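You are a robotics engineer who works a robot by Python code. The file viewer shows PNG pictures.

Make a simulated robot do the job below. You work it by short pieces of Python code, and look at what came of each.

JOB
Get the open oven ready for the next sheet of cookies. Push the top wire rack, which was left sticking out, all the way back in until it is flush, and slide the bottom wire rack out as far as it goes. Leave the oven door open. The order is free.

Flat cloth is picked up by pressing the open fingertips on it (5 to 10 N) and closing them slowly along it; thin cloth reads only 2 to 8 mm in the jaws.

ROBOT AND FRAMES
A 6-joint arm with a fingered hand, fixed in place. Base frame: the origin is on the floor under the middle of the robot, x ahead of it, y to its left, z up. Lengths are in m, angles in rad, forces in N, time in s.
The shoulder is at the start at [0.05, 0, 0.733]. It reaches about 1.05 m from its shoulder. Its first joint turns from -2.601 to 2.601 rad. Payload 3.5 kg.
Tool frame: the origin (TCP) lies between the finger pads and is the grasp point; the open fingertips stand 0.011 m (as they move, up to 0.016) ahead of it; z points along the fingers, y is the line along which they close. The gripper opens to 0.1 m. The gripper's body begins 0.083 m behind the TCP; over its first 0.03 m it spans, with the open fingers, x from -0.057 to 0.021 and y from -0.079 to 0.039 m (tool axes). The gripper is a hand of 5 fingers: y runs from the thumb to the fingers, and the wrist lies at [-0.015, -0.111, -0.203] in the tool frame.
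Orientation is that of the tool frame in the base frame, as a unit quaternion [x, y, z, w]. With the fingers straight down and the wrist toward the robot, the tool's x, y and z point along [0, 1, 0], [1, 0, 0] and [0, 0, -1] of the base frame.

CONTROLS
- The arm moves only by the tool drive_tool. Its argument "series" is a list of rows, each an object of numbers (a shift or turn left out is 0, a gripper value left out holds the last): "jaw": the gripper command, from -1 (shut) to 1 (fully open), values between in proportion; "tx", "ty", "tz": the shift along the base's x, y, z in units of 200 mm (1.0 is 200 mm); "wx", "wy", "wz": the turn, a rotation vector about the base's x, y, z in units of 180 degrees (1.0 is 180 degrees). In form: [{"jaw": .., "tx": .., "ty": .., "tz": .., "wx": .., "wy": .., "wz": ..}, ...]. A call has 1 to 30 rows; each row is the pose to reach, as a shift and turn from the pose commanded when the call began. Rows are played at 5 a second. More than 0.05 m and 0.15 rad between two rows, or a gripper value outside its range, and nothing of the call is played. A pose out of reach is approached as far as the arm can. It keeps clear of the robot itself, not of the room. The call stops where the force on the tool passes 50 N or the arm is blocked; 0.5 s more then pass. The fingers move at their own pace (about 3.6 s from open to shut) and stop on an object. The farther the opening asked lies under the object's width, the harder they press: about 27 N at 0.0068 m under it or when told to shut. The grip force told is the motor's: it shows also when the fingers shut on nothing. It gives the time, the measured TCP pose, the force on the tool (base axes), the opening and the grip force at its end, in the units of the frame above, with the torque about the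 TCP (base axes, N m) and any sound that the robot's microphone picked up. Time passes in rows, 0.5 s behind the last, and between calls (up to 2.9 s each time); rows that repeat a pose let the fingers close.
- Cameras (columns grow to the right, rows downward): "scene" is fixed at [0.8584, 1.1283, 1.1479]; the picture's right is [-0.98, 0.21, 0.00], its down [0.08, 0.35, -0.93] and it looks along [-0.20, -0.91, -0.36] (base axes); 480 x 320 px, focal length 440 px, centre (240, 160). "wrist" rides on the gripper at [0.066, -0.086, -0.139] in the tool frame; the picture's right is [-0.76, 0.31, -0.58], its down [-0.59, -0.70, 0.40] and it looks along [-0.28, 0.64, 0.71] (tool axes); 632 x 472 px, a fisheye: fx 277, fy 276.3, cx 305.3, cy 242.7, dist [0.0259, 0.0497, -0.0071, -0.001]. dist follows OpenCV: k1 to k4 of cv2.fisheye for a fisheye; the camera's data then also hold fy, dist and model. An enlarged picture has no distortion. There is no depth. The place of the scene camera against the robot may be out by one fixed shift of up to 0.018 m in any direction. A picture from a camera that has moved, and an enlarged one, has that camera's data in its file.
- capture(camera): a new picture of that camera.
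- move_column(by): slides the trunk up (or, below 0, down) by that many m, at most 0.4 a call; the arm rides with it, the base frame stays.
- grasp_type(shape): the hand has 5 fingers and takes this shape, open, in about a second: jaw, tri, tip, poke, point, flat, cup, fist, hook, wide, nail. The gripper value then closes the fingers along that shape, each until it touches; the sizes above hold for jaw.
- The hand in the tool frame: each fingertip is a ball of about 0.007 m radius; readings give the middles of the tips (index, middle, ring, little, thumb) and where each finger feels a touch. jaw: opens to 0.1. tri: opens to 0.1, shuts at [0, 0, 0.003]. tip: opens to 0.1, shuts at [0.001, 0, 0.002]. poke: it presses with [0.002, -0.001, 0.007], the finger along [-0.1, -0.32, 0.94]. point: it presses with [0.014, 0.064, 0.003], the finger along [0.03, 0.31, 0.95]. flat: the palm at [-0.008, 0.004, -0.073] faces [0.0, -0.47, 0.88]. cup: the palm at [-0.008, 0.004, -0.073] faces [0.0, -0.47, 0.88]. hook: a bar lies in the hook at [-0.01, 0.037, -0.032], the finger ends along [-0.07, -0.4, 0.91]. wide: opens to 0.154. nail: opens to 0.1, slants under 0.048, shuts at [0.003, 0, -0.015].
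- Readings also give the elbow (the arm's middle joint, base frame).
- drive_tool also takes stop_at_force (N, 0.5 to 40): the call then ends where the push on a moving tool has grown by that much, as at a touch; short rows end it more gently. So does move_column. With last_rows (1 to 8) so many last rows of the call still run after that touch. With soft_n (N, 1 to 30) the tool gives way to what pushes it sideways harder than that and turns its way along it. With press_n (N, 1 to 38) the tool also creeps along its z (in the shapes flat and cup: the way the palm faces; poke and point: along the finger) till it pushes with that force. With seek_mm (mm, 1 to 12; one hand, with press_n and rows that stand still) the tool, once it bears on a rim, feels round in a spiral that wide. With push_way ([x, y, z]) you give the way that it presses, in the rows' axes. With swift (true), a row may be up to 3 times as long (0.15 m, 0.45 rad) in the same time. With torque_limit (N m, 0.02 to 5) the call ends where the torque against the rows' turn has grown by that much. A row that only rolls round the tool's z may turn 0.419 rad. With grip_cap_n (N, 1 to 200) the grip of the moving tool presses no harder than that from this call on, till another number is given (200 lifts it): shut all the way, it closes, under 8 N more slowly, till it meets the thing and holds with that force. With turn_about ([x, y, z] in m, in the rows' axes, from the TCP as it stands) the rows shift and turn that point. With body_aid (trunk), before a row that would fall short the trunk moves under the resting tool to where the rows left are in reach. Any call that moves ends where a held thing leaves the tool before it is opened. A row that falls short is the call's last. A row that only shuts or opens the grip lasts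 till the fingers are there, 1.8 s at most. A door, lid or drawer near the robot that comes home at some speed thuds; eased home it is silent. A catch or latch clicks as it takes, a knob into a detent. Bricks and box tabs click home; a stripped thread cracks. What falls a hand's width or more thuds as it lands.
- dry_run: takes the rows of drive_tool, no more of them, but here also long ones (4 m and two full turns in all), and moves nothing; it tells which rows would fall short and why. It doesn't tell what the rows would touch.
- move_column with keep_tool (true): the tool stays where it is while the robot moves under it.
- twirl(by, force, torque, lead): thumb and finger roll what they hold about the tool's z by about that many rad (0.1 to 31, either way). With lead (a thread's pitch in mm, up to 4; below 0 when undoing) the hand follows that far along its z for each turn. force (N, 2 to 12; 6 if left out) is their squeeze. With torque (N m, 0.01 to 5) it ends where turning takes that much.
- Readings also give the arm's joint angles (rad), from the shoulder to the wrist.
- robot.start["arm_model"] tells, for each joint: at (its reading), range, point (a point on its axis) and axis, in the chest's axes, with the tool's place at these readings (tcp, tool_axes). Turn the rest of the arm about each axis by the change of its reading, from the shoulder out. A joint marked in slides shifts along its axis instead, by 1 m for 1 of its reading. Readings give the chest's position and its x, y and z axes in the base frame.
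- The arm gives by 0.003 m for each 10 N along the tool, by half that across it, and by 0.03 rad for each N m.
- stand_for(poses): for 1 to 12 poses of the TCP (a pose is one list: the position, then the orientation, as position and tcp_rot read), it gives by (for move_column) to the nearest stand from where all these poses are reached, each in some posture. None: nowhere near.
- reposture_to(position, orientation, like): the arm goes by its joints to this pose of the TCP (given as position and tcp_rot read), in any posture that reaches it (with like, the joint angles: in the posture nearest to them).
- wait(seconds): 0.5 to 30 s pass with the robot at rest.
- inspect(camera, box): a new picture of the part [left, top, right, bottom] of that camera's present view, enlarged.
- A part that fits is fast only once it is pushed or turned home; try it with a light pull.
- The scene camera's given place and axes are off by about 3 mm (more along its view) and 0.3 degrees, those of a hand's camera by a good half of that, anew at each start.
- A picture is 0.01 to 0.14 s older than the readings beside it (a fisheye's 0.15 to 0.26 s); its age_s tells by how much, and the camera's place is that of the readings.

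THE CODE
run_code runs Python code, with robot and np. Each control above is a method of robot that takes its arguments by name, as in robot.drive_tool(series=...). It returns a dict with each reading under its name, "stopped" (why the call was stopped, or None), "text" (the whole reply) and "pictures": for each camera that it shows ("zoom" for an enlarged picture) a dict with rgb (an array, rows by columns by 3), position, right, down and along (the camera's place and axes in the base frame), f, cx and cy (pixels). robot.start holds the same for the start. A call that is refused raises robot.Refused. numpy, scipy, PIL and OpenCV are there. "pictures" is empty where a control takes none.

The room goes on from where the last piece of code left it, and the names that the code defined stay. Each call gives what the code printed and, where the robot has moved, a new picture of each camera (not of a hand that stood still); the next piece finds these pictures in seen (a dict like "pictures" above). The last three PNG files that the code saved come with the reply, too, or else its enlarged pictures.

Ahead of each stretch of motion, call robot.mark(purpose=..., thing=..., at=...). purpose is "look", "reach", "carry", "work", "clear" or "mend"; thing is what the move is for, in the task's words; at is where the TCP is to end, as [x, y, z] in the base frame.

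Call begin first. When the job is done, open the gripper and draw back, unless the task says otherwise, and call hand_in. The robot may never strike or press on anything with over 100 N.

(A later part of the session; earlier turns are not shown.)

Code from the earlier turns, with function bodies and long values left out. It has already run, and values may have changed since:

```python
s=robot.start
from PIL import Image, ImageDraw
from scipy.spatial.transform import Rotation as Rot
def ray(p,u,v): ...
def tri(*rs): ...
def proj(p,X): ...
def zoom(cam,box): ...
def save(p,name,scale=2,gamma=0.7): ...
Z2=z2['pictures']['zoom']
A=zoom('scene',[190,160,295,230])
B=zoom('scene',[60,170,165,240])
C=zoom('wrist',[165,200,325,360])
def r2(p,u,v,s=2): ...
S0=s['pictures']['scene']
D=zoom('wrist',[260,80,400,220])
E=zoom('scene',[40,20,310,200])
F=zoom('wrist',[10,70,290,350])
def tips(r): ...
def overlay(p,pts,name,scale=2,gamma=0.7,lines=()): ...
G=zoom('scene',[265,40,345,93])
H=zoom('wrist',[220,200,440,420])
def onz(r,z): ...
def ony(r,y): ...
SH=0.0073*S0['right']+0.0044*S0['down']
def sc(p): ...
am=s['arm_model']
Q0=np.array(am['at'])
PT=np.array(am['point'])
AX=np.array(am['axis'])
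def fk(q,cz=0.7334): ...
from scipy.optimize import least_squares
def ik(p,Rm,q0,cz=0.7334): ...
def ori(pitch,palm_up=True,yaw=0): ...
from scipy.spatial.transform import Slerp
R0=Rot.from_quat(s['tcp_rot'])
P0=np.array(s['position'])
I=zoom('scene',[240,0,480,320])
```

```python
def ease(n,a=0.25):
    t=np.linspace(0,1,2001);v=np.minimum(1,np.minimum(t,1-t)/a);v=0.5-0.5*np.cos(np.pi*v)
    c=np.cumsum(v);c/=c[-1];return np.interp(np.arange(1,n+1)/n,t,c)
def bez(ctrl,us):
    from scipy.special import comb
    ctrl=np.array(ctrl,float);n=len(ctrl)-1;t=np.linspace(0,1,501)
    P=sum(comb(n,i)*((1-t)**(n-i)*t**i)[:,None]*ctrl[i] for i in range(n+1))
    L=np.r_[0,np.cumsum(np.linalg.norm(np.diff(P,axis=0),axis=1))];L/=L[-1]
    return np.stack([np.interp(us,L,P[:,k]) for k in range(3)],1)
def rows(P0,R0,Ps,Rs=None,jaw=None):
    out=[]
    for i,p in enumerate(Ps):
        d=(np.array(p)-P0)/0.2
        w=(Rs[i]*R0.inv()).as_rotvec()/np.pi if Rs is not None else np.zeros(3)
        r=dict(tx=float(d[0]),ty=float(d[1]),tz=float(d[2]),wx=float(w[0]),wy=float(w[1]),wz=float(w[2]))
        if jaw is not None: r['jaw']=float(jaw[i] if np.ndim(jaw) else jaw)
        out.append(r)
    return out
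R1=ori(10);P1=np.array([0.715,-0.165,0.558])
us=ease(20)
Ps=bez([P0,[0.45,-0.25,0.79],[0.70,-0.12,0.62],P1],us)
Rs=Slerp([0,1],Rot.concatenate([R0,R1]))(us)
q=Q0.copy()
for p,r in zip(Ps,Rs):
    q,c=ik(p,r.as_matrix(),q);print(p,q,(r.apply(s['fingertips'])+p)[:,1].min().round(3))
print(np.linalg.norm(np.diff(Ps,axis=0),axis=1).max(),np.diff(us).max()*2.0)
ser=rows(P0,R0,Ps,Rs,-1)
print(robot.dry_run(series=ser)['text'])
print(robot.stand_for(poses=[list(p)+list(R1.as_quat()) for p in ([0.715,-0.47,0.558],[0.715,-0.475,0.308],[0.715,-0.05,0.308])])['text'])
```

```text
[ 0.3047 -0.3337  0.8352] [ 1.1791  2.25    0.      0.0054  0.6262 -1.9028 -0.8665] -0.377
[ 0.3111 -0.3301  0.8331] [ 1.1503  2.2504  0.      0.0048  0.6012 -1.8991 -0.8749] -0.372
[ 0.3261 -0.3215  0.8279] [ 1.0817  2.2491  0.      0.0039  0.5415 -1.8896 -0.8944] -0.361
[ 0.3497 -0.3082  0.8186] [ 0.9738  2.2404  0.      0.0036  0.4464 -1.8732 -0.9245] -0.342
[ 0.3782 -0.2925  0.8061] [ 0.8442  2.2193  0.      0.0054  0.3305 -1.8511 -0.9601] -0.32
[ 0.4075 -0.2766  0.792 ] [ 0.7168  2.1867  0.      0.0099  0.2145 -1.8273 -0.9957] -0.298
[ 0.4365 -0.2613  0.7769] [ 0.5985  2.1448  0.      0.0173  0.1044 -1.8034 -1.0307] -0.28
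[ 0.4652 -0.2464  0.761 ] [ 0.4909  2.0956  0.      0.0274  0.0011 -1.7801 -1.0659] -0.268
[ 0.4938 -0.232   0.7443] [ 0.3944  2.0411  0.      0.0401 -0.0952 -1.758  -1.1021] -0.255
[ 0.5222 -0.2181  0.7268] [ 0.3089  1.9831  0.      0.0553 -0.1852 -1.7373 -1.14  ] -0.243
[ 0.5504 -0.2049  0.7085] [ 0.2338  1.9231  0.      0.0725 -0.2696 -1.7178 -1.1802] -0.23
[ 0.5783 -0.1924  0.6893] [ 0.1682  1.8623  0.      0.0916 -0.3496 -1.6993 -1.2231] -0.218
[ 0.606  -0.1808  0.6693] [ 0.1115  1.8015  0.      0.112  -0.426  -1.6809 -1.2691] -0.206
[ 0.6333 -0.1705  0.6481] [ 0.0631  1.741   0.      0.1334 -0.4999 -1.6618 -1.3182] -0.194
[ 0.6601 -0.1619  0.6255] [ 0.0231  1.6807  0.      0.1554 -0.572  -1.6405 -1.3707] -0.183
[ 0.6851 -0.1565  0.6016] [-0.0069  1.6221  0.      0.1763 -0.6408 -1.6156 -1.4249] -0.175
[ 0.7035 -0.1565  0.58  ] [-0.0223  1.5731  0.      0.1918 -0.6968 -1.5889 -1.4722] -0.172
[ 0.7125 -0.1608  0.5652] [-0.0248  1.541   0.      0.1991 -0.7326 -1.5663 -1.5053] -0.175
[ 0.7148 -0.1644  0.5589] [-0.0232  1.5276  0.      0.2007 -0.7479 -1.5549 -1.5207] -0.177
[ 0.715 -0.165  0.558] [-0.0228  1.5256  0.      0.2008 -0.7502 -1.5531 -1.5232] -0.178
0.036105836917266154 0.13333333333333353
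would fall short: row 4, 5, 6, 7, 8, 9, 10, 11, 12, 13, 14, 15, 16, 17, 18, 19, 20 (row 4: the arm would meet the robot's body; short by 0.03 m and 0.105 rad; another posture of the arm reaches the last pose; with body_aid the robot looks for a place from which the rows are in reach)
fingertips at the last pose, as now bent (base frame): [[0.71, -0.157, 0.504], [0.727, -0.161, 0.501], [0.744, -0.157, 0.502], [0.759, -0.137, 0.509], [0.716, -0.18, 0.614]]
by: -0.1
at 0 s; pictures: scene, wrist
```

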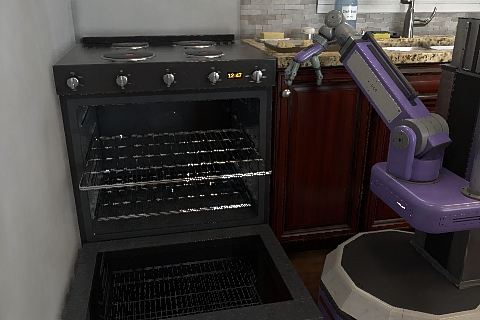

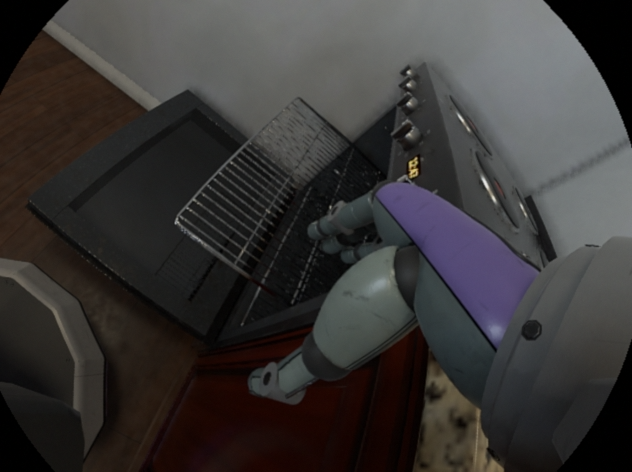

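```python
def dr(Ps,Rs,P=None,R=None):
    t=robot.dry_run(series=rows(P0 if P is None else P,R0 if R is None else R,Ps,Rs))['text']
    return t.split('\n')[0]
for p in ([0.715,-0.165,0.558],[0.715,-0.47,0.558],[0.715,-0.475,0.308],[0.693,-0.475,0.308],[0.67,-0.475,0.308],[0.715,-0.2,0.308],[0.715,-0.05,0.308]):
    print(p,robot.stand_for(poses=[list(p)+list(R1.as_quat())])['text'])
qs=np.array(s['joint angles']);qs,_=ik(P0,R0.as_matrix(),qs);qe,_=ik(P1,R1.as_matrix(),q)
def jpath(f):
    Ps=[];Rs=[]
    for u in us:
        a,b,_=fk(f(u));Ps.append(a);Rs.append(Rot.from_matrix(b))
    return np.array(Ps),Rot.concatenate(Rs)
for k6,k7 in ((0,0),(0.15,0),(0.3,0),(0.2,0.2),(0.4,0.3)):
    Ps,Rs=jpath(lambda u: qs+(qe-qs)*u+np.array([0,0,0,0,0,k6,k7])*np.sin(np.pi*u))
    print(k6,k7,dr(Ps,Rs))
```

```text
[0.715, -0.165, 0.558] by: 0.0
[0.715, -0.47, 0.558] by: 0.0
[0.715, -0.475, 0.308] by: -0.2
[0.693, -0.475, 0.308] by: -0.2
[0.67, -0.475, 0.308] by: -0.2
[0.715, -0.2, 0.308] by: -0.2
[0.715, -0.05, 0.308] by: -0.1
0 0 would fall short: row 4, 5, 6, 7, 8, 9, 10, 11, 12, 13, 14, 15, 16, 17, 18, 19, 20 (row 4: the arm would meet the robot's body; short by 0.028 m and 0.087 rad; another posture of the arm reaches the last pose; with body_aid the robot looks for a place from which the rows are in reach)
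0.15 0 would fall short: row 5, 6, 7, 8, 9, 10, 11, 12, 13, 14, 15, 16, 17, 18, 19, 20 (row 5: the arm would meet the robot's body; short by 0.015 m and 0.035 rad; another posture of the arm reaches the last pose; with body_aid the robot looks for a place from which the rows are in reach)
0.3 0 every row is in reach
0.2 0.2 every row is in reach
0.4 0.3 every row is in reach
at 0 s; pictures: scene, wrist
```

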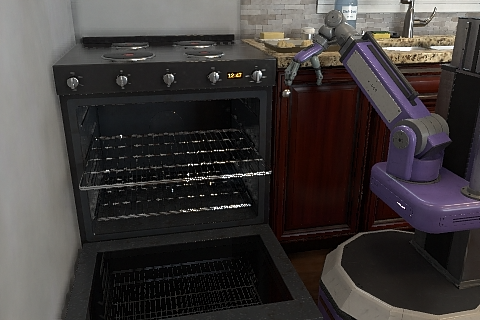

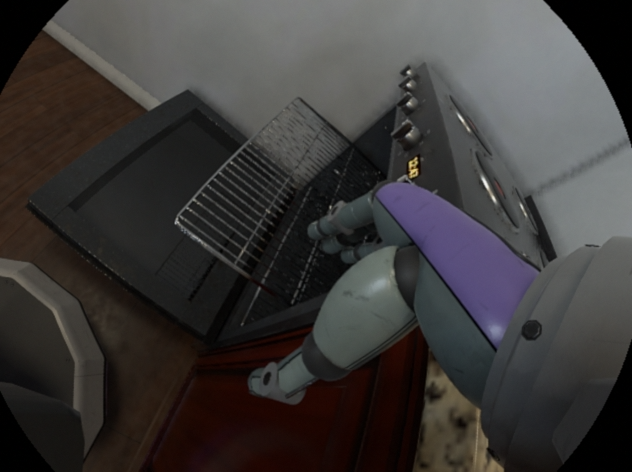

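```python
us=ease(21)
Ps,Rs=jpath(lambda u: qs+(qe-qs)*u+np.array([-0.16,0.05,0,-0.04,0,0.2,0.2])*np.sin(np.pi*u))
corn=np.array([[x,y,z] for x in (-0.058,0.024) for y in (-0.068,0.067) for z in (-0.127,0.011)])
for p,r in zip(Ps,Rs):
    c=r.apply(corn)+p;print(p,c.min(0),c.max(0))
print(np.linalg.norm(np.diff(Ps,axis=0),axis=1).max(),max((Rs[i+1]*Rs[i].inv()).magnitude() for i in range(len(us)-1)))
print(dr(Ps,Rs))
ext=np.array([[0.715,-0.3,0.558],[0.715,-0.49,0.558],[0.715,-0.4,0.558],[0.715,-0.4,0.5],[0.715,-0.4,0.4],[0.715,-0.4,0.31]])
print(dr(np.vstack([Ps,ext]),Rot.concatenate([Rs]+[R1]*len(ext))))
```

```text
[ 0.3048 -0.3343  0.835 ] [ 0.2367 -0.3925  0.8238] [ 0.3721 -0.3103  0.9622]
[ 0.3117 -0.3345  0.832 ] [ 0.2434 -0.393   0.8203] [ 0.3802 -0.3093  0.96  ]
[ 0.3283 -0.3343  0.8248] [ 0.2596 -0.3938  0.8115] [ 0.3998 -0.3061  0.9549]
[ 0.3552 -0.3323  0.813 ] [ 0.2857 -0.3936  0.7971] [ 0.4314 -0.2986  0.9465]
[ 0.3887 -0.327   0.798 ] [ 0.3182 -0.3907  0.7785] [ 0.471  -0.2853  0.9357]
[ 0.4232 -0.3186  0.7819] [ 0.3518 -0.385   0.7584] [ 0.512  -0.2671  0.9241]
[ 0.4562 -0.308   0.7657] [ 0.3839 -0.3769  0.7379] [ 0.5513 -0.2456  0.9121]
[ 0.4873 -0.2959  0.7494] [ 0.4145 -0.3669  0.7169] [ 0.5883 -0.2217  0.8995]
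[ 0.5164 -0.2828  0.7329] [ 0.4435 -0.3555  0.6953] [ 0.6228 -0.1964  0.8859]
[ 0.5435 -0.2695  0.7161] [ 0.4711 -0.3429  0.6731] [ 0.6543 -0.1709  0.8709]
[ 0.5686 -0.2563  0.6989] [ 0.4976 -0.3293  0.6503] [ 0.6825 -0.146   0.8541]
[ 0.592  -0.2437  0.6813] [ 0.5232 -0.3149  0.6272] [ 0.7072 -0.1226  0.8352]
[ 0.6137 -0.2317  0.6632] [ 0.5486 -0.2995  0.6039] [ 0.728  -0.1015  0.8136]
[ 0.6342 -0.2202  0.6446] [ 0.5739 -0.2829  0.5808] [ 0.7449 -0.0829  0.7891]
[ 0.6537 -0.209   0.6256] [ 0.5997 -0.2648  0.5582] [ 0.7577 -0.0671  0.7616]
[ 0.6724 -0.1975  0.6062] [ 0.6261 -0.2449  0.5366] [ 0.7665 -0.0538  0.7309]
[ 0.6896 -0.1858  0.5874] [ 0.6516 -0.224   0.5172] [ 0.7714 -0.043   0.6993]
[ 0.7029 -0.1755  0.5722] [ 0.6721 -0.2058  0.5027] [ 0.773  -0.0352  0.6726]
[ 0.7111 -0.1685  0.5626] [ 0.6849 -0.1937  0.4941] [ 0.7731 -0.0305  0.6554]
[ 0.7145 -0.1655  0.5586] [ 0.6902 -0.1884  0.4906] [ 0.773  -0.0286  0.6481]
[ 0.715 -0.165  0.558] [ 0.691  -0.1876  0.4901] [ 0.773  -0.0283  0.647 ]
0.038944823828618136 0.1720904771064014
every row is in reach
every row is in reach
at 0 s; pictures: scene, wrist
```

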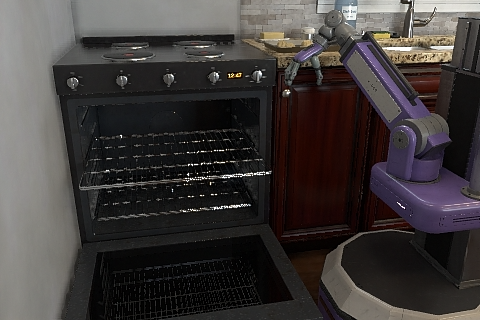

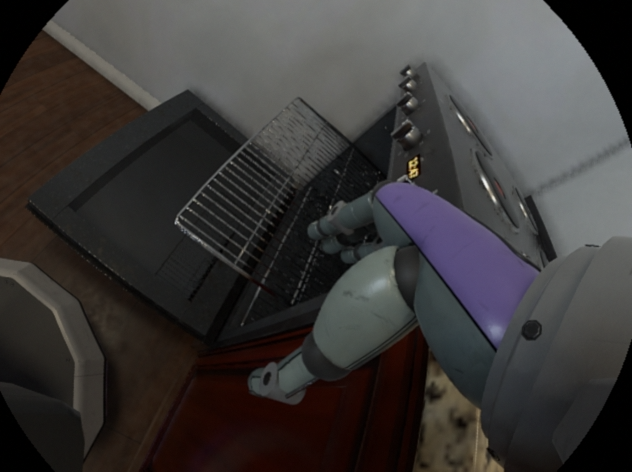

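```python
box=np.array([[x,y,z] for x in np.linspace(-0.058,0.024,4) for y in np.linspace(-0.068,0.067,7) for z in np.linspace(-0.127,0.011,7)])
def dbox(c,lo,hi): return np.linalg.norm(np.maximum(0,np.maximum(np.array(lo)-c,c-np.array(hi))),axis=1).min()
def f(u): return qs+(qe-qs)*u+np.array([-0.30,0.06,0,-0.03,-0.05,0.17,0.17])*np.sin(np.pi*u**0.9)
us=np.linspace(0,1,201);Pd,Rd=jpath(f)
L=np.r_[0,np.cumsum([np.hypot(np.linalg.norm(Pd[i+1]-Pd[i])/0.05,(Rd[i+1]*Rd[i].inv()).magnitude()/0.15) for i in range(200)])];L/=L[-1]
us=np.interp(ease(22,0.22),L,us);Ps,Rs=jpath(f)
for p,r in zip(Ps,Rs):
    c=r.apply(box)+p;print(p,round(dbox(c,[0.44,-0.5,0.83],[1.2,-0.378,0.885]),3),round(dbox(c,[0.385,-0.6,0.81],[1.2,-0.41,0.92]),3),round(dbox(c,[0.44,-0.6,0.55],[1.1,-0.203,0.566]),3))
print(np.linalg.norm(np.diff(Ps,axis=0),axis=1).max(),max((Rs[i+1]*Rs[i].inv()).magnitude() for i in range(len(us)-1)))
print(dr(Ps,Rs))
ext=np.array([[0.715,-0.49,0.558],[0.715,-0.4,0.558],[0.715,-0.4,0.31],[0.715,-0.475,0.308],[0.715,-0.35,0.308],[0.715,-0.2,0.308],[0.715,-0.05,0.308]])
print(dr(np.vstack([Ps,ext]),Rot.concatenate([Rs]+[R1]*len(ext))))
```

```text
[ 0.3054 -0.3338  0.8352] 0.067 0.022 0.267
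[ 0.3151 -0.3316  0.8328] 0.057 0.021 0.262
[ 0.3376 -0.3264  0.8265] 0.032 0.027 0.25
[ 0.371  -0.3168  0.8164] 0.01 0.036 0.234
[ 0.4087 -0.303   0.8039] 0.025 0.045 0.218
[ 0.4446 -0.2869  0.7909] 0.036 0.053 0.201
[ 0.4778 -0.2696  0.7776] 0.044 0.069 0.183
[ 0.5082 -0.2519  0.7638] 0.062 0.086 0.164
[ 0.5361 -0.2346  0.7495] 0.082 0.103 0.145
[ 0.5614 -0.2186  0.7345] 0.101 0.121 0.127
[ 0.5844 -0.2045  0.7187] 0.119 0.138 0.11
[ 0.6052 -0.1928  0.7022] 0.136 0.155 0.095
[ 0.6241 -0.1837  0.685 ] 0.153 0.171 0.081
[ 0.6411 -0.1771  0.667 ] 0.169 0.187 0.066
[ 0.6566 -0.1729  0.6485] 0.186 0.202 0.051
[ 0.6709 -0.1704  0.6295] 0.204 0.219 0.037
[ 0.6841 -0.1689  0.61  ] 0.223 0.236 0.03
[ 0.6962 -0.1679  0.5905] 0.243 0.255 0.026
[ 0.7059 -0.1667  0.574 ] 0.262 0.272 0.025
[ 0.712  -0.1657  0.5633] 0.275 0.284 0.025
[ 0.7146 -0.1651  0.5587] 0.28 0.29 0.027
[ 0.715 -0.165  0.558] 0.281 0.291 0.026
0.042071627267975614 0.1378621462228058
every row is in reach
every row is in reach
at 0 s; pictures: scene, wrist
```

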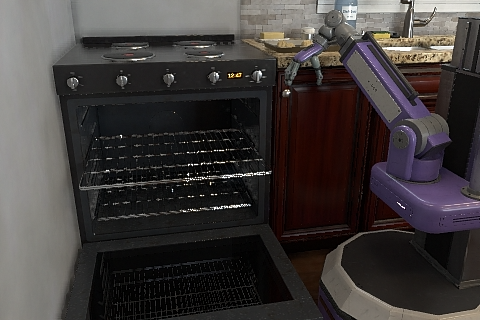

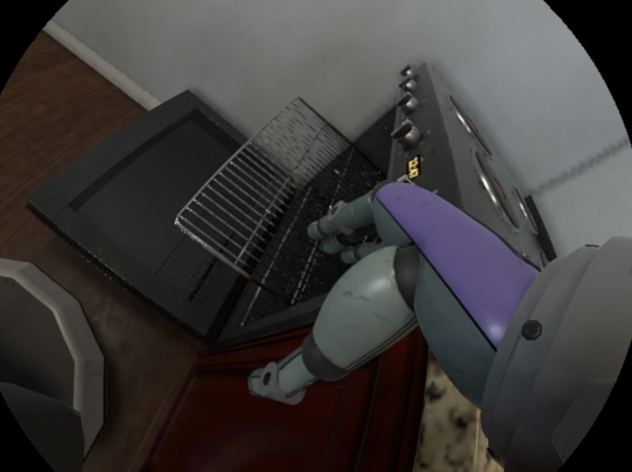

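```python
def f(u):
    w=u**1.45
    q=qs+(qe-qs)*w+np.array([0,0.05,0,-0.025,-0.03,0.17,0.17])*np.sin(np.pi*w**0.85)
    q[0]=qs[0]+(qe[0]-qs[0])*u-0.26*np.sin(np.pi*u)
    return q
us=np.linspace(0,1,201);Pd,Rd=jpath(f)
L=np.r_[0,np.cumsum([np.hypot(np.linalg.norm(Pd[i+1]-Pd[i])/0.05,(Rd[i+1]*Rd[i].inv()).magnitude()/0.15) for i in range(200)])];L/=L[-1]
us=np.interp(ease(23,0.22),L,us);Ps,Rs=jpath(f)
for p,r in zip(Ps,Rs):
    c=r.apply(box)+p;print(p,round(dbox(c,[0.44,-0.5,0.83],[1.2,-0.378,0.885]),3),round(dbox(c,[0.385,-0.6,0.81],[1.2,-0.41,0.92]),3),round(dbox(c,[0.44,-0.6,0.55],[1.1,-0.203,0.566]),3))
print(np.linalg.norm(np.diff(Ps,axis=0),axis=1).max(),max((Rs[i+1]*Rs[i].inv()).magnitude() for i in range(len(us)-1)))
print(dr(Ps,Rs))
```

```text
[ 0.3048 -0.3335  0.8355] 0.068 0.023 0.267
[ 0.3121 -0.3287  0.8352] 0.06 0.025 0.265
[ 0.3302 -0.3176  0.8338] 0.04 0.038 0.26
[ 0.3592 -0.3     0.83  ] 0.03 0.055 0.252
[ 0.3948 -0.2779  0.8232] 0.05 0.07 0.243
[ 0.4309 -0.2544  0.8139] 0.065 0.082 0.231
[ 0.4653 -0.2311  0.8026] 0.075 0.102 0.217
[ 0.4976 -0.209   0.7892] 0.094 0.122 0.203
[ 0.5275 -0.1892  0.7739] 0.115 0.141 0.188
[ 0.5545 -0.1731  0.7569] 0.133 0.158 0.172
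[ 0.5786 -0.1611  0.7388] 0.148 0.172 0.156
[ 0.5999 -0.1535  0.72  ] 0.161 0.184 0.138
[ 0.6187 -0.1496  0.7008] 0.173 0.195 0.12
[ 0.6353 -0.1486  0.6815] 0.184 0.204 0.101
[ 0.6502 -0.1498  0.6623] 0.194 0.213 0.082
[ 0.6637 -0.1524  0.6432] 0.206 0.223 0.064
[ 0.6762 -0.1556  0.6242] 0.219 0.234 0.051
[ 0.6879 -0.159   0.6052] 0.234 0.248 0.039
[ 0.6987 -0.162   0.5869] 0.251 0.262 0.031
[ 0.7072 -0.1638  0.572 ] 0.266 0.276 0.027
[ 0.7125 -0.1647  0.5626] 0.276 0.286 0.027
[ 0.7147 -0.165   0.5586] 0.28 0.29 0.027
[ 0.715 -0.165  0.558] 0.281 0.291 0.026
0.04396118449550749 0.13852065017504242
every row is in reach
at 0 s; pictures: scene, wrist
```

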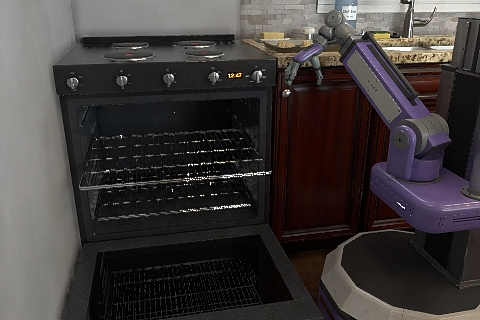

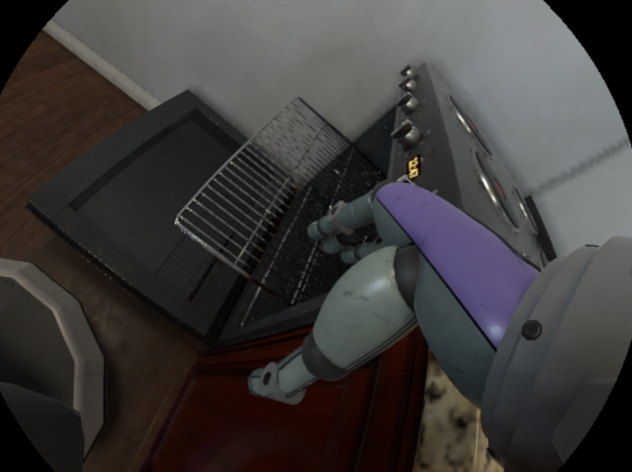

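```python
robot.mark(purpose='reach',thing='top wire rack',at=[float(v) for v in P1])
r=robot.drive_tool(series=rows(P0,R0,Ps,Rs,-1));print(r['text'])
G=zoom('scene',[140,150,230,210]); overlay(sc(G),tips(r),'g.png',lines=[([0.45,-0.2065,0.5615],[1.08,-0.2065,0.5615])])
H=zoom('wrist',[190,130,410,350]); overlay(H,tips(r),'h.png',lines=[([0.45,-0.2065,0.5615],[1.08,-0.2065,0.5615]),([0.45,-0.463,0.312],[1.08,-0.463,0.312])])
```

```text
time_s: 6.0
position: [0.716, -0.1658, 0.5581]
tcp_rot: [-0.001, 0.766, -0.643, 0.001]
force: [0.4, 0.0, 0.2]
ft_torque: [-0.01, 0.01, 0.02]
gripper_width: 0.0002
grasp_force: 2.9
shape: jaw
fingertips: [[0.0056, 0.0067, 0.0027], [-0.0104, 0.0026, 0.0043], [-0.0268, 0.0046, 0.0008], [-0.0429, 0.006, -0.0117], [0.0006, -0.004, 0.0028]]
joint angles: [-0.023, 1.529, 0.0, 0.201, -0.749, -1.552, -1.525]
elbow: [0.6291, 0.0124, 0.7076]
joints allow a turn about the tool's z of: [3.491, -0.873]
trunk travel left (down, up): [-0.228, 0.482]
chest position: [0.0021, 0.0004, 0.7332]
chest axes: [[1.0, 0.0, -0.001], [0.0, 1.0, -0.0006], [0.001, 0.0006, 1.0]]
at 6 s; pictures: scene, wrist, g.png, h.png
```

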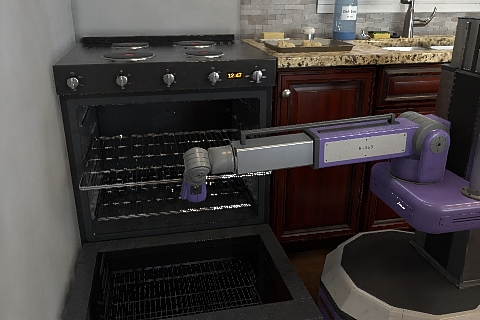

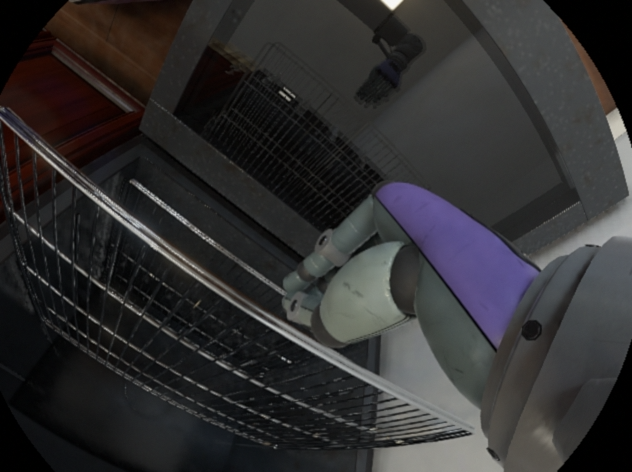

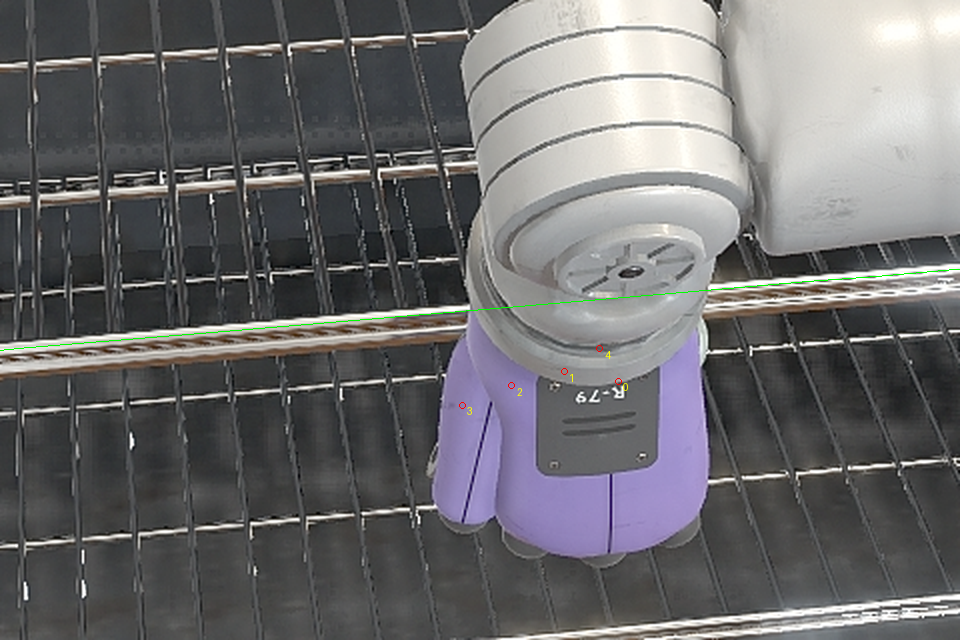

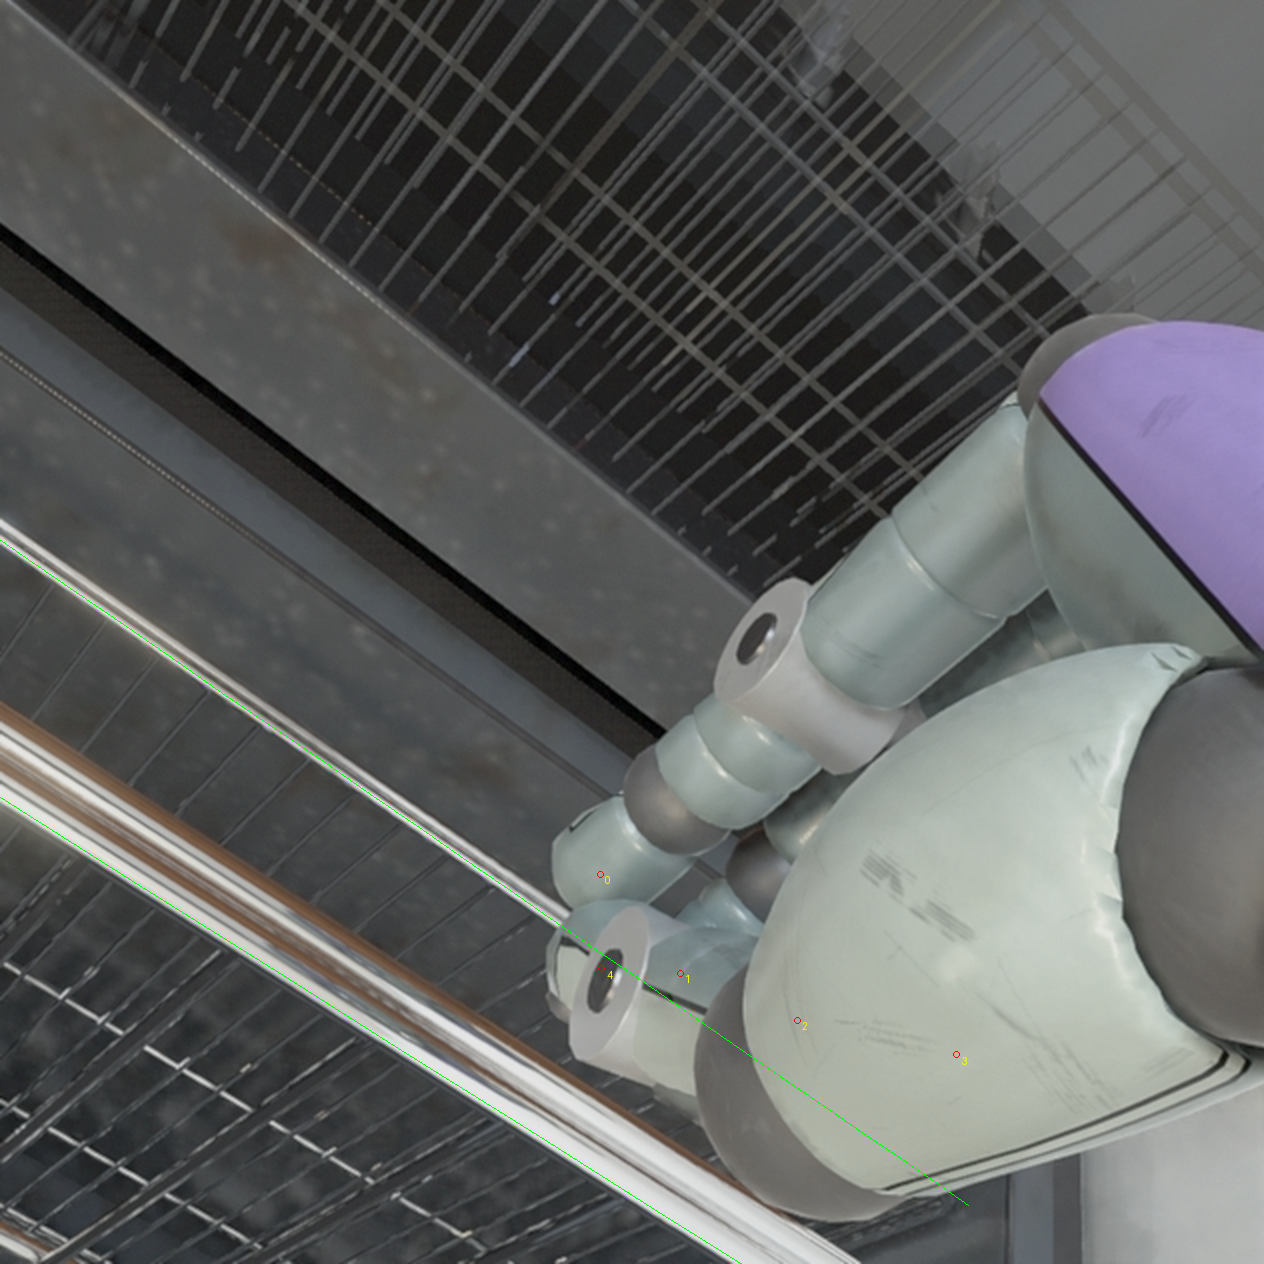

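```python
robot.mark(purpose='work',thing='top wire rack',at=[0.715,-0.45,0.5575])
steps=np.array([3,6,7,7,7,8,11,15,18,20,20,20,20,20,20,18,15,11,8,5])/1000.
ys=P1[1]-np.cumsum(steps);print(ys[-1])
Pc=P1.copy()
Ps=np.array([[0.715,y,0.5575] for y in ys])
r=robot.drive_tool(series=rows(Pc,R1,Ps));print(r['text']);Pc=Ps[-1]
yb=r['position'][1]-0.015
H=zoom('wrist',[190,160,410,380]); overlay(H,tips(r),'h.png',lines=[([0.45,yb,0.556],[1.08,yb,0.556]),([0.45,-0.463,0.312],[1.08,-0.463,0.312])])
```

```text
-0.42400000000000004
time_s: 10.3
position: [0.7165, -0.4263, 0.5574]
tcp_rot: [-0.001, 0.767, -0.642, 0.001]
force: [0.8, 1.1, 0.7]
ft_torque: [-0.01, 0.02, 0.0]
gripper_width: 0.0002
grasp_force: 3.1
shape: jaw
fingertips: [[0.0062, 0.0087, 0.0019], [-0.0108, 0.0036, 0.0037], [-0.0268, 0.0046, 0.0008], [-0.0429, 0.006, -0.0117], [0.0001, -0.0026, 0.0011]]
joint angles: [0.347, 1.531, 0.0, 0.244, -0.726, -1.304, -1.801]
elbow: [0.6395, -0.216, 0.7078]
joints allow a turn about the tool's z of: [4.363, -1.222]
trunk travel left (down, up): [-0.228, 0.482]
chest position: [0.0021, -0.0001, 0.7333]
chest axes: [[1.0, 0.0, -0.001], [0.0, 1.0, -0.0001], [0.001, 0.0001, 1.0]]
at 10 s; pictures: scene, wrist, h.png
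```

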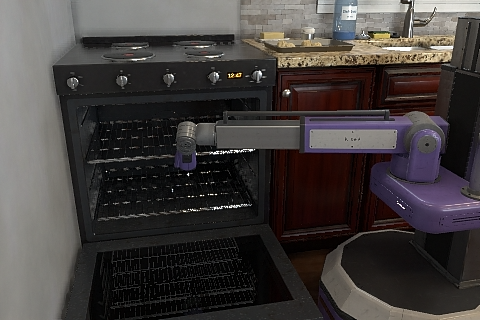

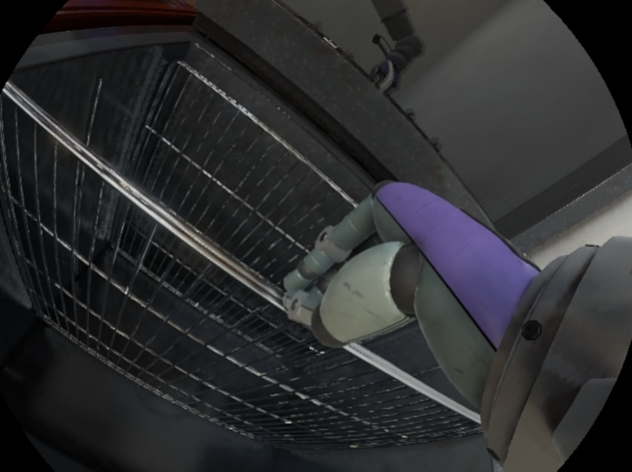

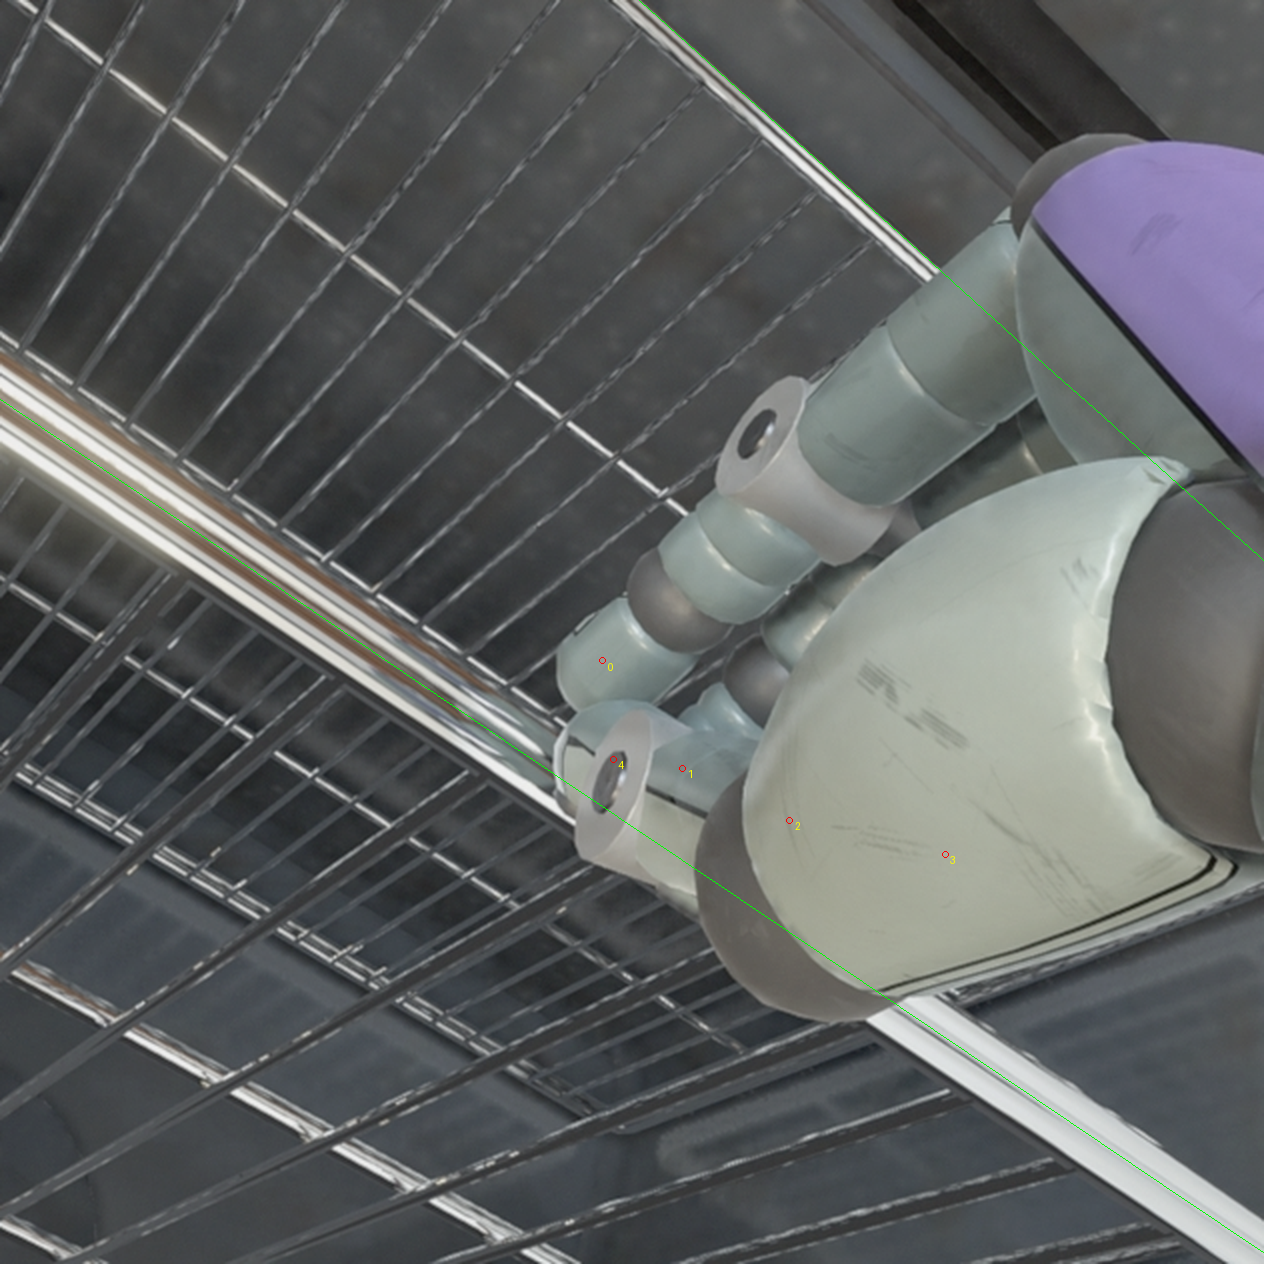

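```python
W1=seen['wrist'];H1=H
Ps=np.array([Pc+[0,-0.0035*i,0] for i in range(1,14)])
r=robot.drive_tool(series=rows(Pc,R1,Ps),stop_at_force=12);print(r['text'])
yb=r['position'][1]-0.015
H=zoom('wrist',[190,160,410,380]); overlay(H,tips(r),'h.png',lines=[([0.45,-0.464,0.556],[1.08,-0.464,0.556]),([0.45,-0.464,0.312],[1.08,-0.464,0.312])])
G=zoom('scene',[60,140,195,230]); overlay(sc(G),tips(r),'g.png',lines=[([0.45,-0.464,0.5605],[1.0,-0.464,0.5605]),([0.45,-0.464,0.311],[1.0,-0.464,0.311])])
```

```text
time_s: 13.0
position: [0.7168, -0.4519, 0.5555]
tcp_rot: [-0.001, 0.767, -0.641, 0.001]
force: [-1.9, 4.6, -1.5]
ft_torque: [0.01, 0.02, 0.03]
gripper_width: 0.0001
grasp_force: 26.8
shape: jaw
fingertips: [[0.0088, 0.0058, 0.0018], [-0.0109, 0.0008, 0.0032], [-0.0268, 0.0046, 0.0008], [-0.0429, 0.006, -0.0117], [-0.0004, 0.0022, -0.0005]]
touch: [-, [-0.0066, 0.0014, 0.007], -, -, -]
joint angles: [0.38, 1.531, 0.0, 0.253, -0.717, -1.281, -1.831]
elbow: [0.6351, -0.237, 0.7086]
joints allow a turn about the tool's z of: [1.396, -0.873]
trunk travel left (down, up): [-0.228, 0.482]
chest position: [0.0021, -0.0001, 0.7332]
chest axes: [[1.0, -0.0004, -0.001], [0.0004, 1.0, -0.0002], [0.001, 0.0002, 1.0]]
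stopped in row 11: the force on the tool changed by as much as was asked; the commanded pose now lies on the row's line, as far along as the tool got
at 13 s; pictures: scene, wrist, h.png, g.png
```

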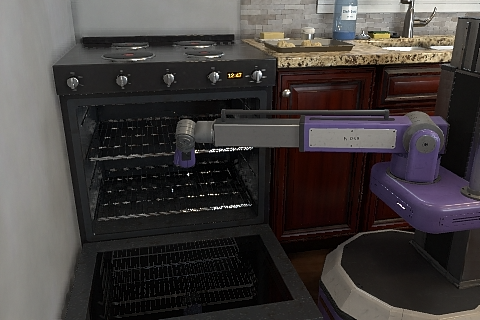

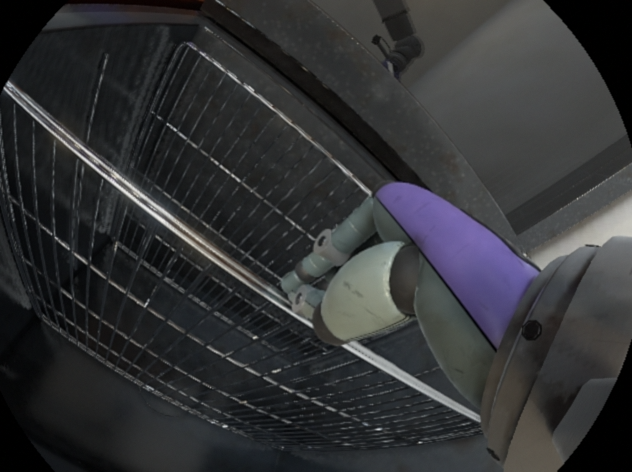

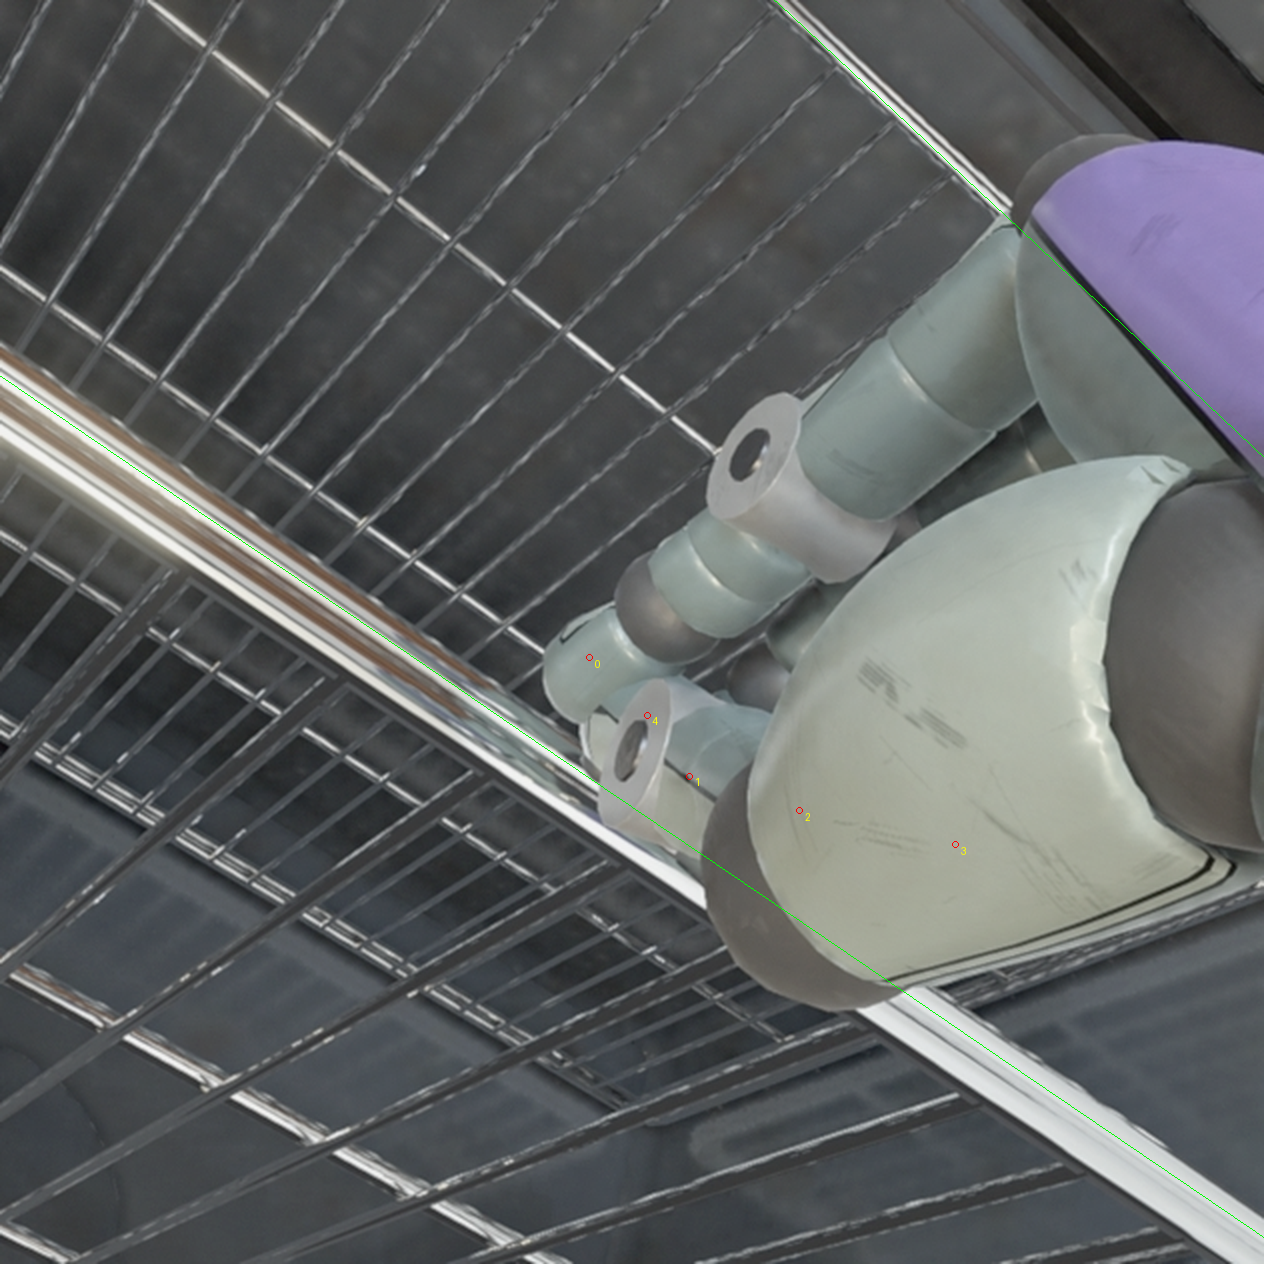

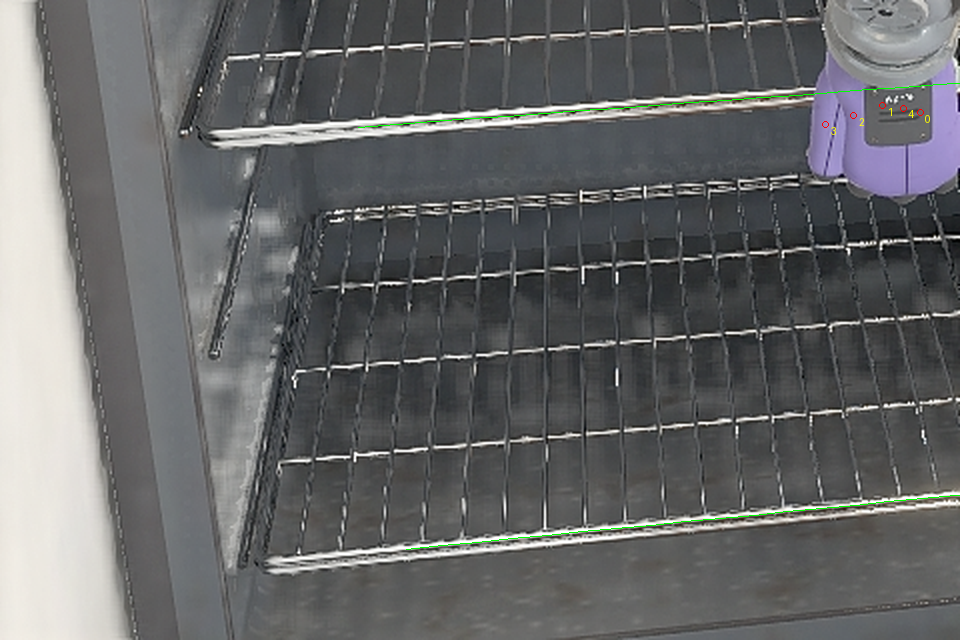

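```python
for uv in [(775,12),(835,68),(893,124),(950,178)]: print(onz(r2(H,*uv),0.311))
Pc=np.array([0.7155,-0.452,0.5570])
P2=np.array([0.714,-0.471,0.3065])
us=ease(18,0.3)
Ps=bez([Pc,[0.715,-0.375,0.557],[0.715,-0.41,0.45],[0.714,-0.375,0.31],[0.714,-0.40,0.3065],P2],us)
print(Ps)
print(robot.dry_run(series=rows(Pc,R1,Ps))['text'])
```

```text
[ 0.7073 -0.4667  0.311 ]
[ 0.729  -0.4668  0.311 ]
[ 0.751  -0.4672  0.311 ]
[ 0.7733 -0.4674  0.311 ]
[[ 0.7155 -0.4513  0.557 ]
 [ 0.7155 -0.4465  0.5568]
 [ 0.7154 -0.4352  0.5544]
 [ 0.7153 -0.4199  0.5439]
 [ 0.7151 -0.4083  0.5228]
 [ 0.715  -0.4019  0.4977]
 [ 0.7149 -0.3983  0.4719]
 [ 0.7147 -0.3962  0.446 ]
 [ 0.7146 -0.3953  0.4199]
 [ 0.7145 -0.3954  0.3939]
 [ 0.7144 -0.3971  0.368 ]
 [ 0.7142 -0.402   0.3424]
 [ 0.7141 -0.4144  0.3198]
 [ 0.714  -0.4355  0.3089]
 [ 0.714  -0.4541  0.3068]
 [ 0.714  -0.4655  0.3065]
 [ 0.714  -0.4703  0.3065]
 [ 0.714  -0.471   0.3065]]
every row is in reach
fingertips at the last pose, as now bent (base frame): [[0.707, -0.474, 0.3], [0.726, -0.476, 0.305], [0.742, -0.474, 0.303], [0.758, -0.46, 0.303], [0.715, -0.474, 0.306]]
at 13 s; pictures: scene, wrist
```

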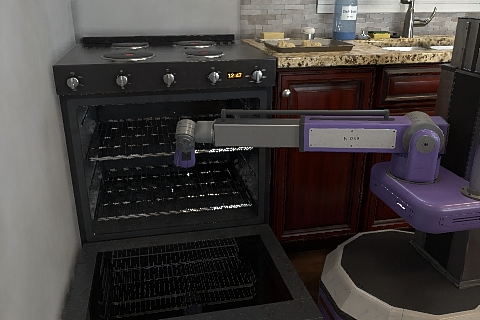

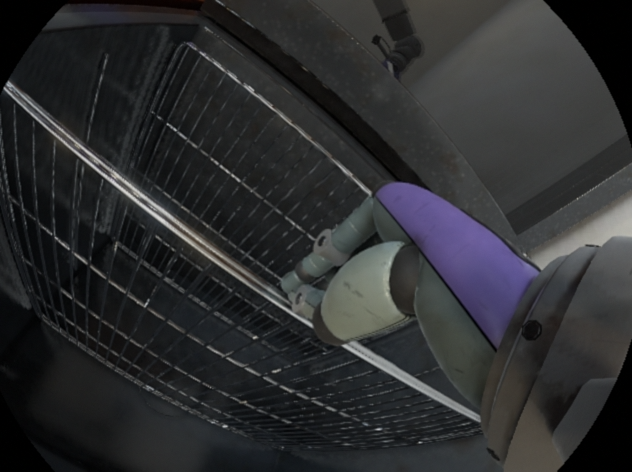

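```python
P2=np.array([0.716,-0.470,0.3065])
Ps=bez([Pc,[0.7155,-0.39,0.557],[0.716,-0.425,0.45],[0.716,-0.385,0.31],[0.716,-0.40,0.3065],P2],us)
jaw=[-1]*3+[-0.15]*15
robot.mark(purpose='reach',thing='bottom wire rack',at=[float(v) for v in P2])
r=robot.drive_tool(series=rows(Pc,R1,Ps,jaw=jaw));print(r['text'])
H=zoom('wrist',[190,180,410,400]); overlay(H,tips(r),'h.png',lines=[([0.55,-0.465,0.311],[1.08,-0.465,0.311]),([0.55,-0.465,0.303],[1.08,-0.465,0.303]),([0.7073,-0.465,0.311],[0.7073,-0.56,0.311]),([0.729,-0.465,0.311],[0.729,-0.56,0.311])])
G=zoom('scene',[140,180,230,240]); overlay(sc(G),tips(r),'g.png',lines=[([0.45,-0.465,0.311],[1.0,-0.465,0.311])])
```

```text
time_s: 17.0
position: [0.7158, -0.4706, 0.3068]
tcp_rot: [-0.001, 0.767, -0.642, 0.001]
force: [0.7, 0.0, -0.3]
ft_torque: [0.0, -0.03, -0.01]
gripper_width: 0.0394
grasp_force: 0.1
shape: jaw
fingertips: [[0.0062, 0.028, 0.0042], [-0.0108, 0.0276, 0.0045], [-0.0277, 0.0288, -0.0001], [-0.0432, 0.03, -0.0124], [-0.0001, -0.0296, 0.0033]]
joint angles: [0.405, 1.21, 0.0, 0.311, -0.815, -1.033, -1.604]
elbow: [0.6461, -0.2547, 0.4862]
joints allow a turn about the tool's z of: [1.047, -0.175]
trunk travel left (down, up): [-0.228, 0.482]
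chest position: [0.0011, -0.0004, 0.7317]
chest axes: [[1.0, 0.0, -0.001], [0.0, 1.0, 0.0001], [0.001, -0.0001, 1.0]]
at 17 s; pictures: scene, wrist, h.png, g.png
```

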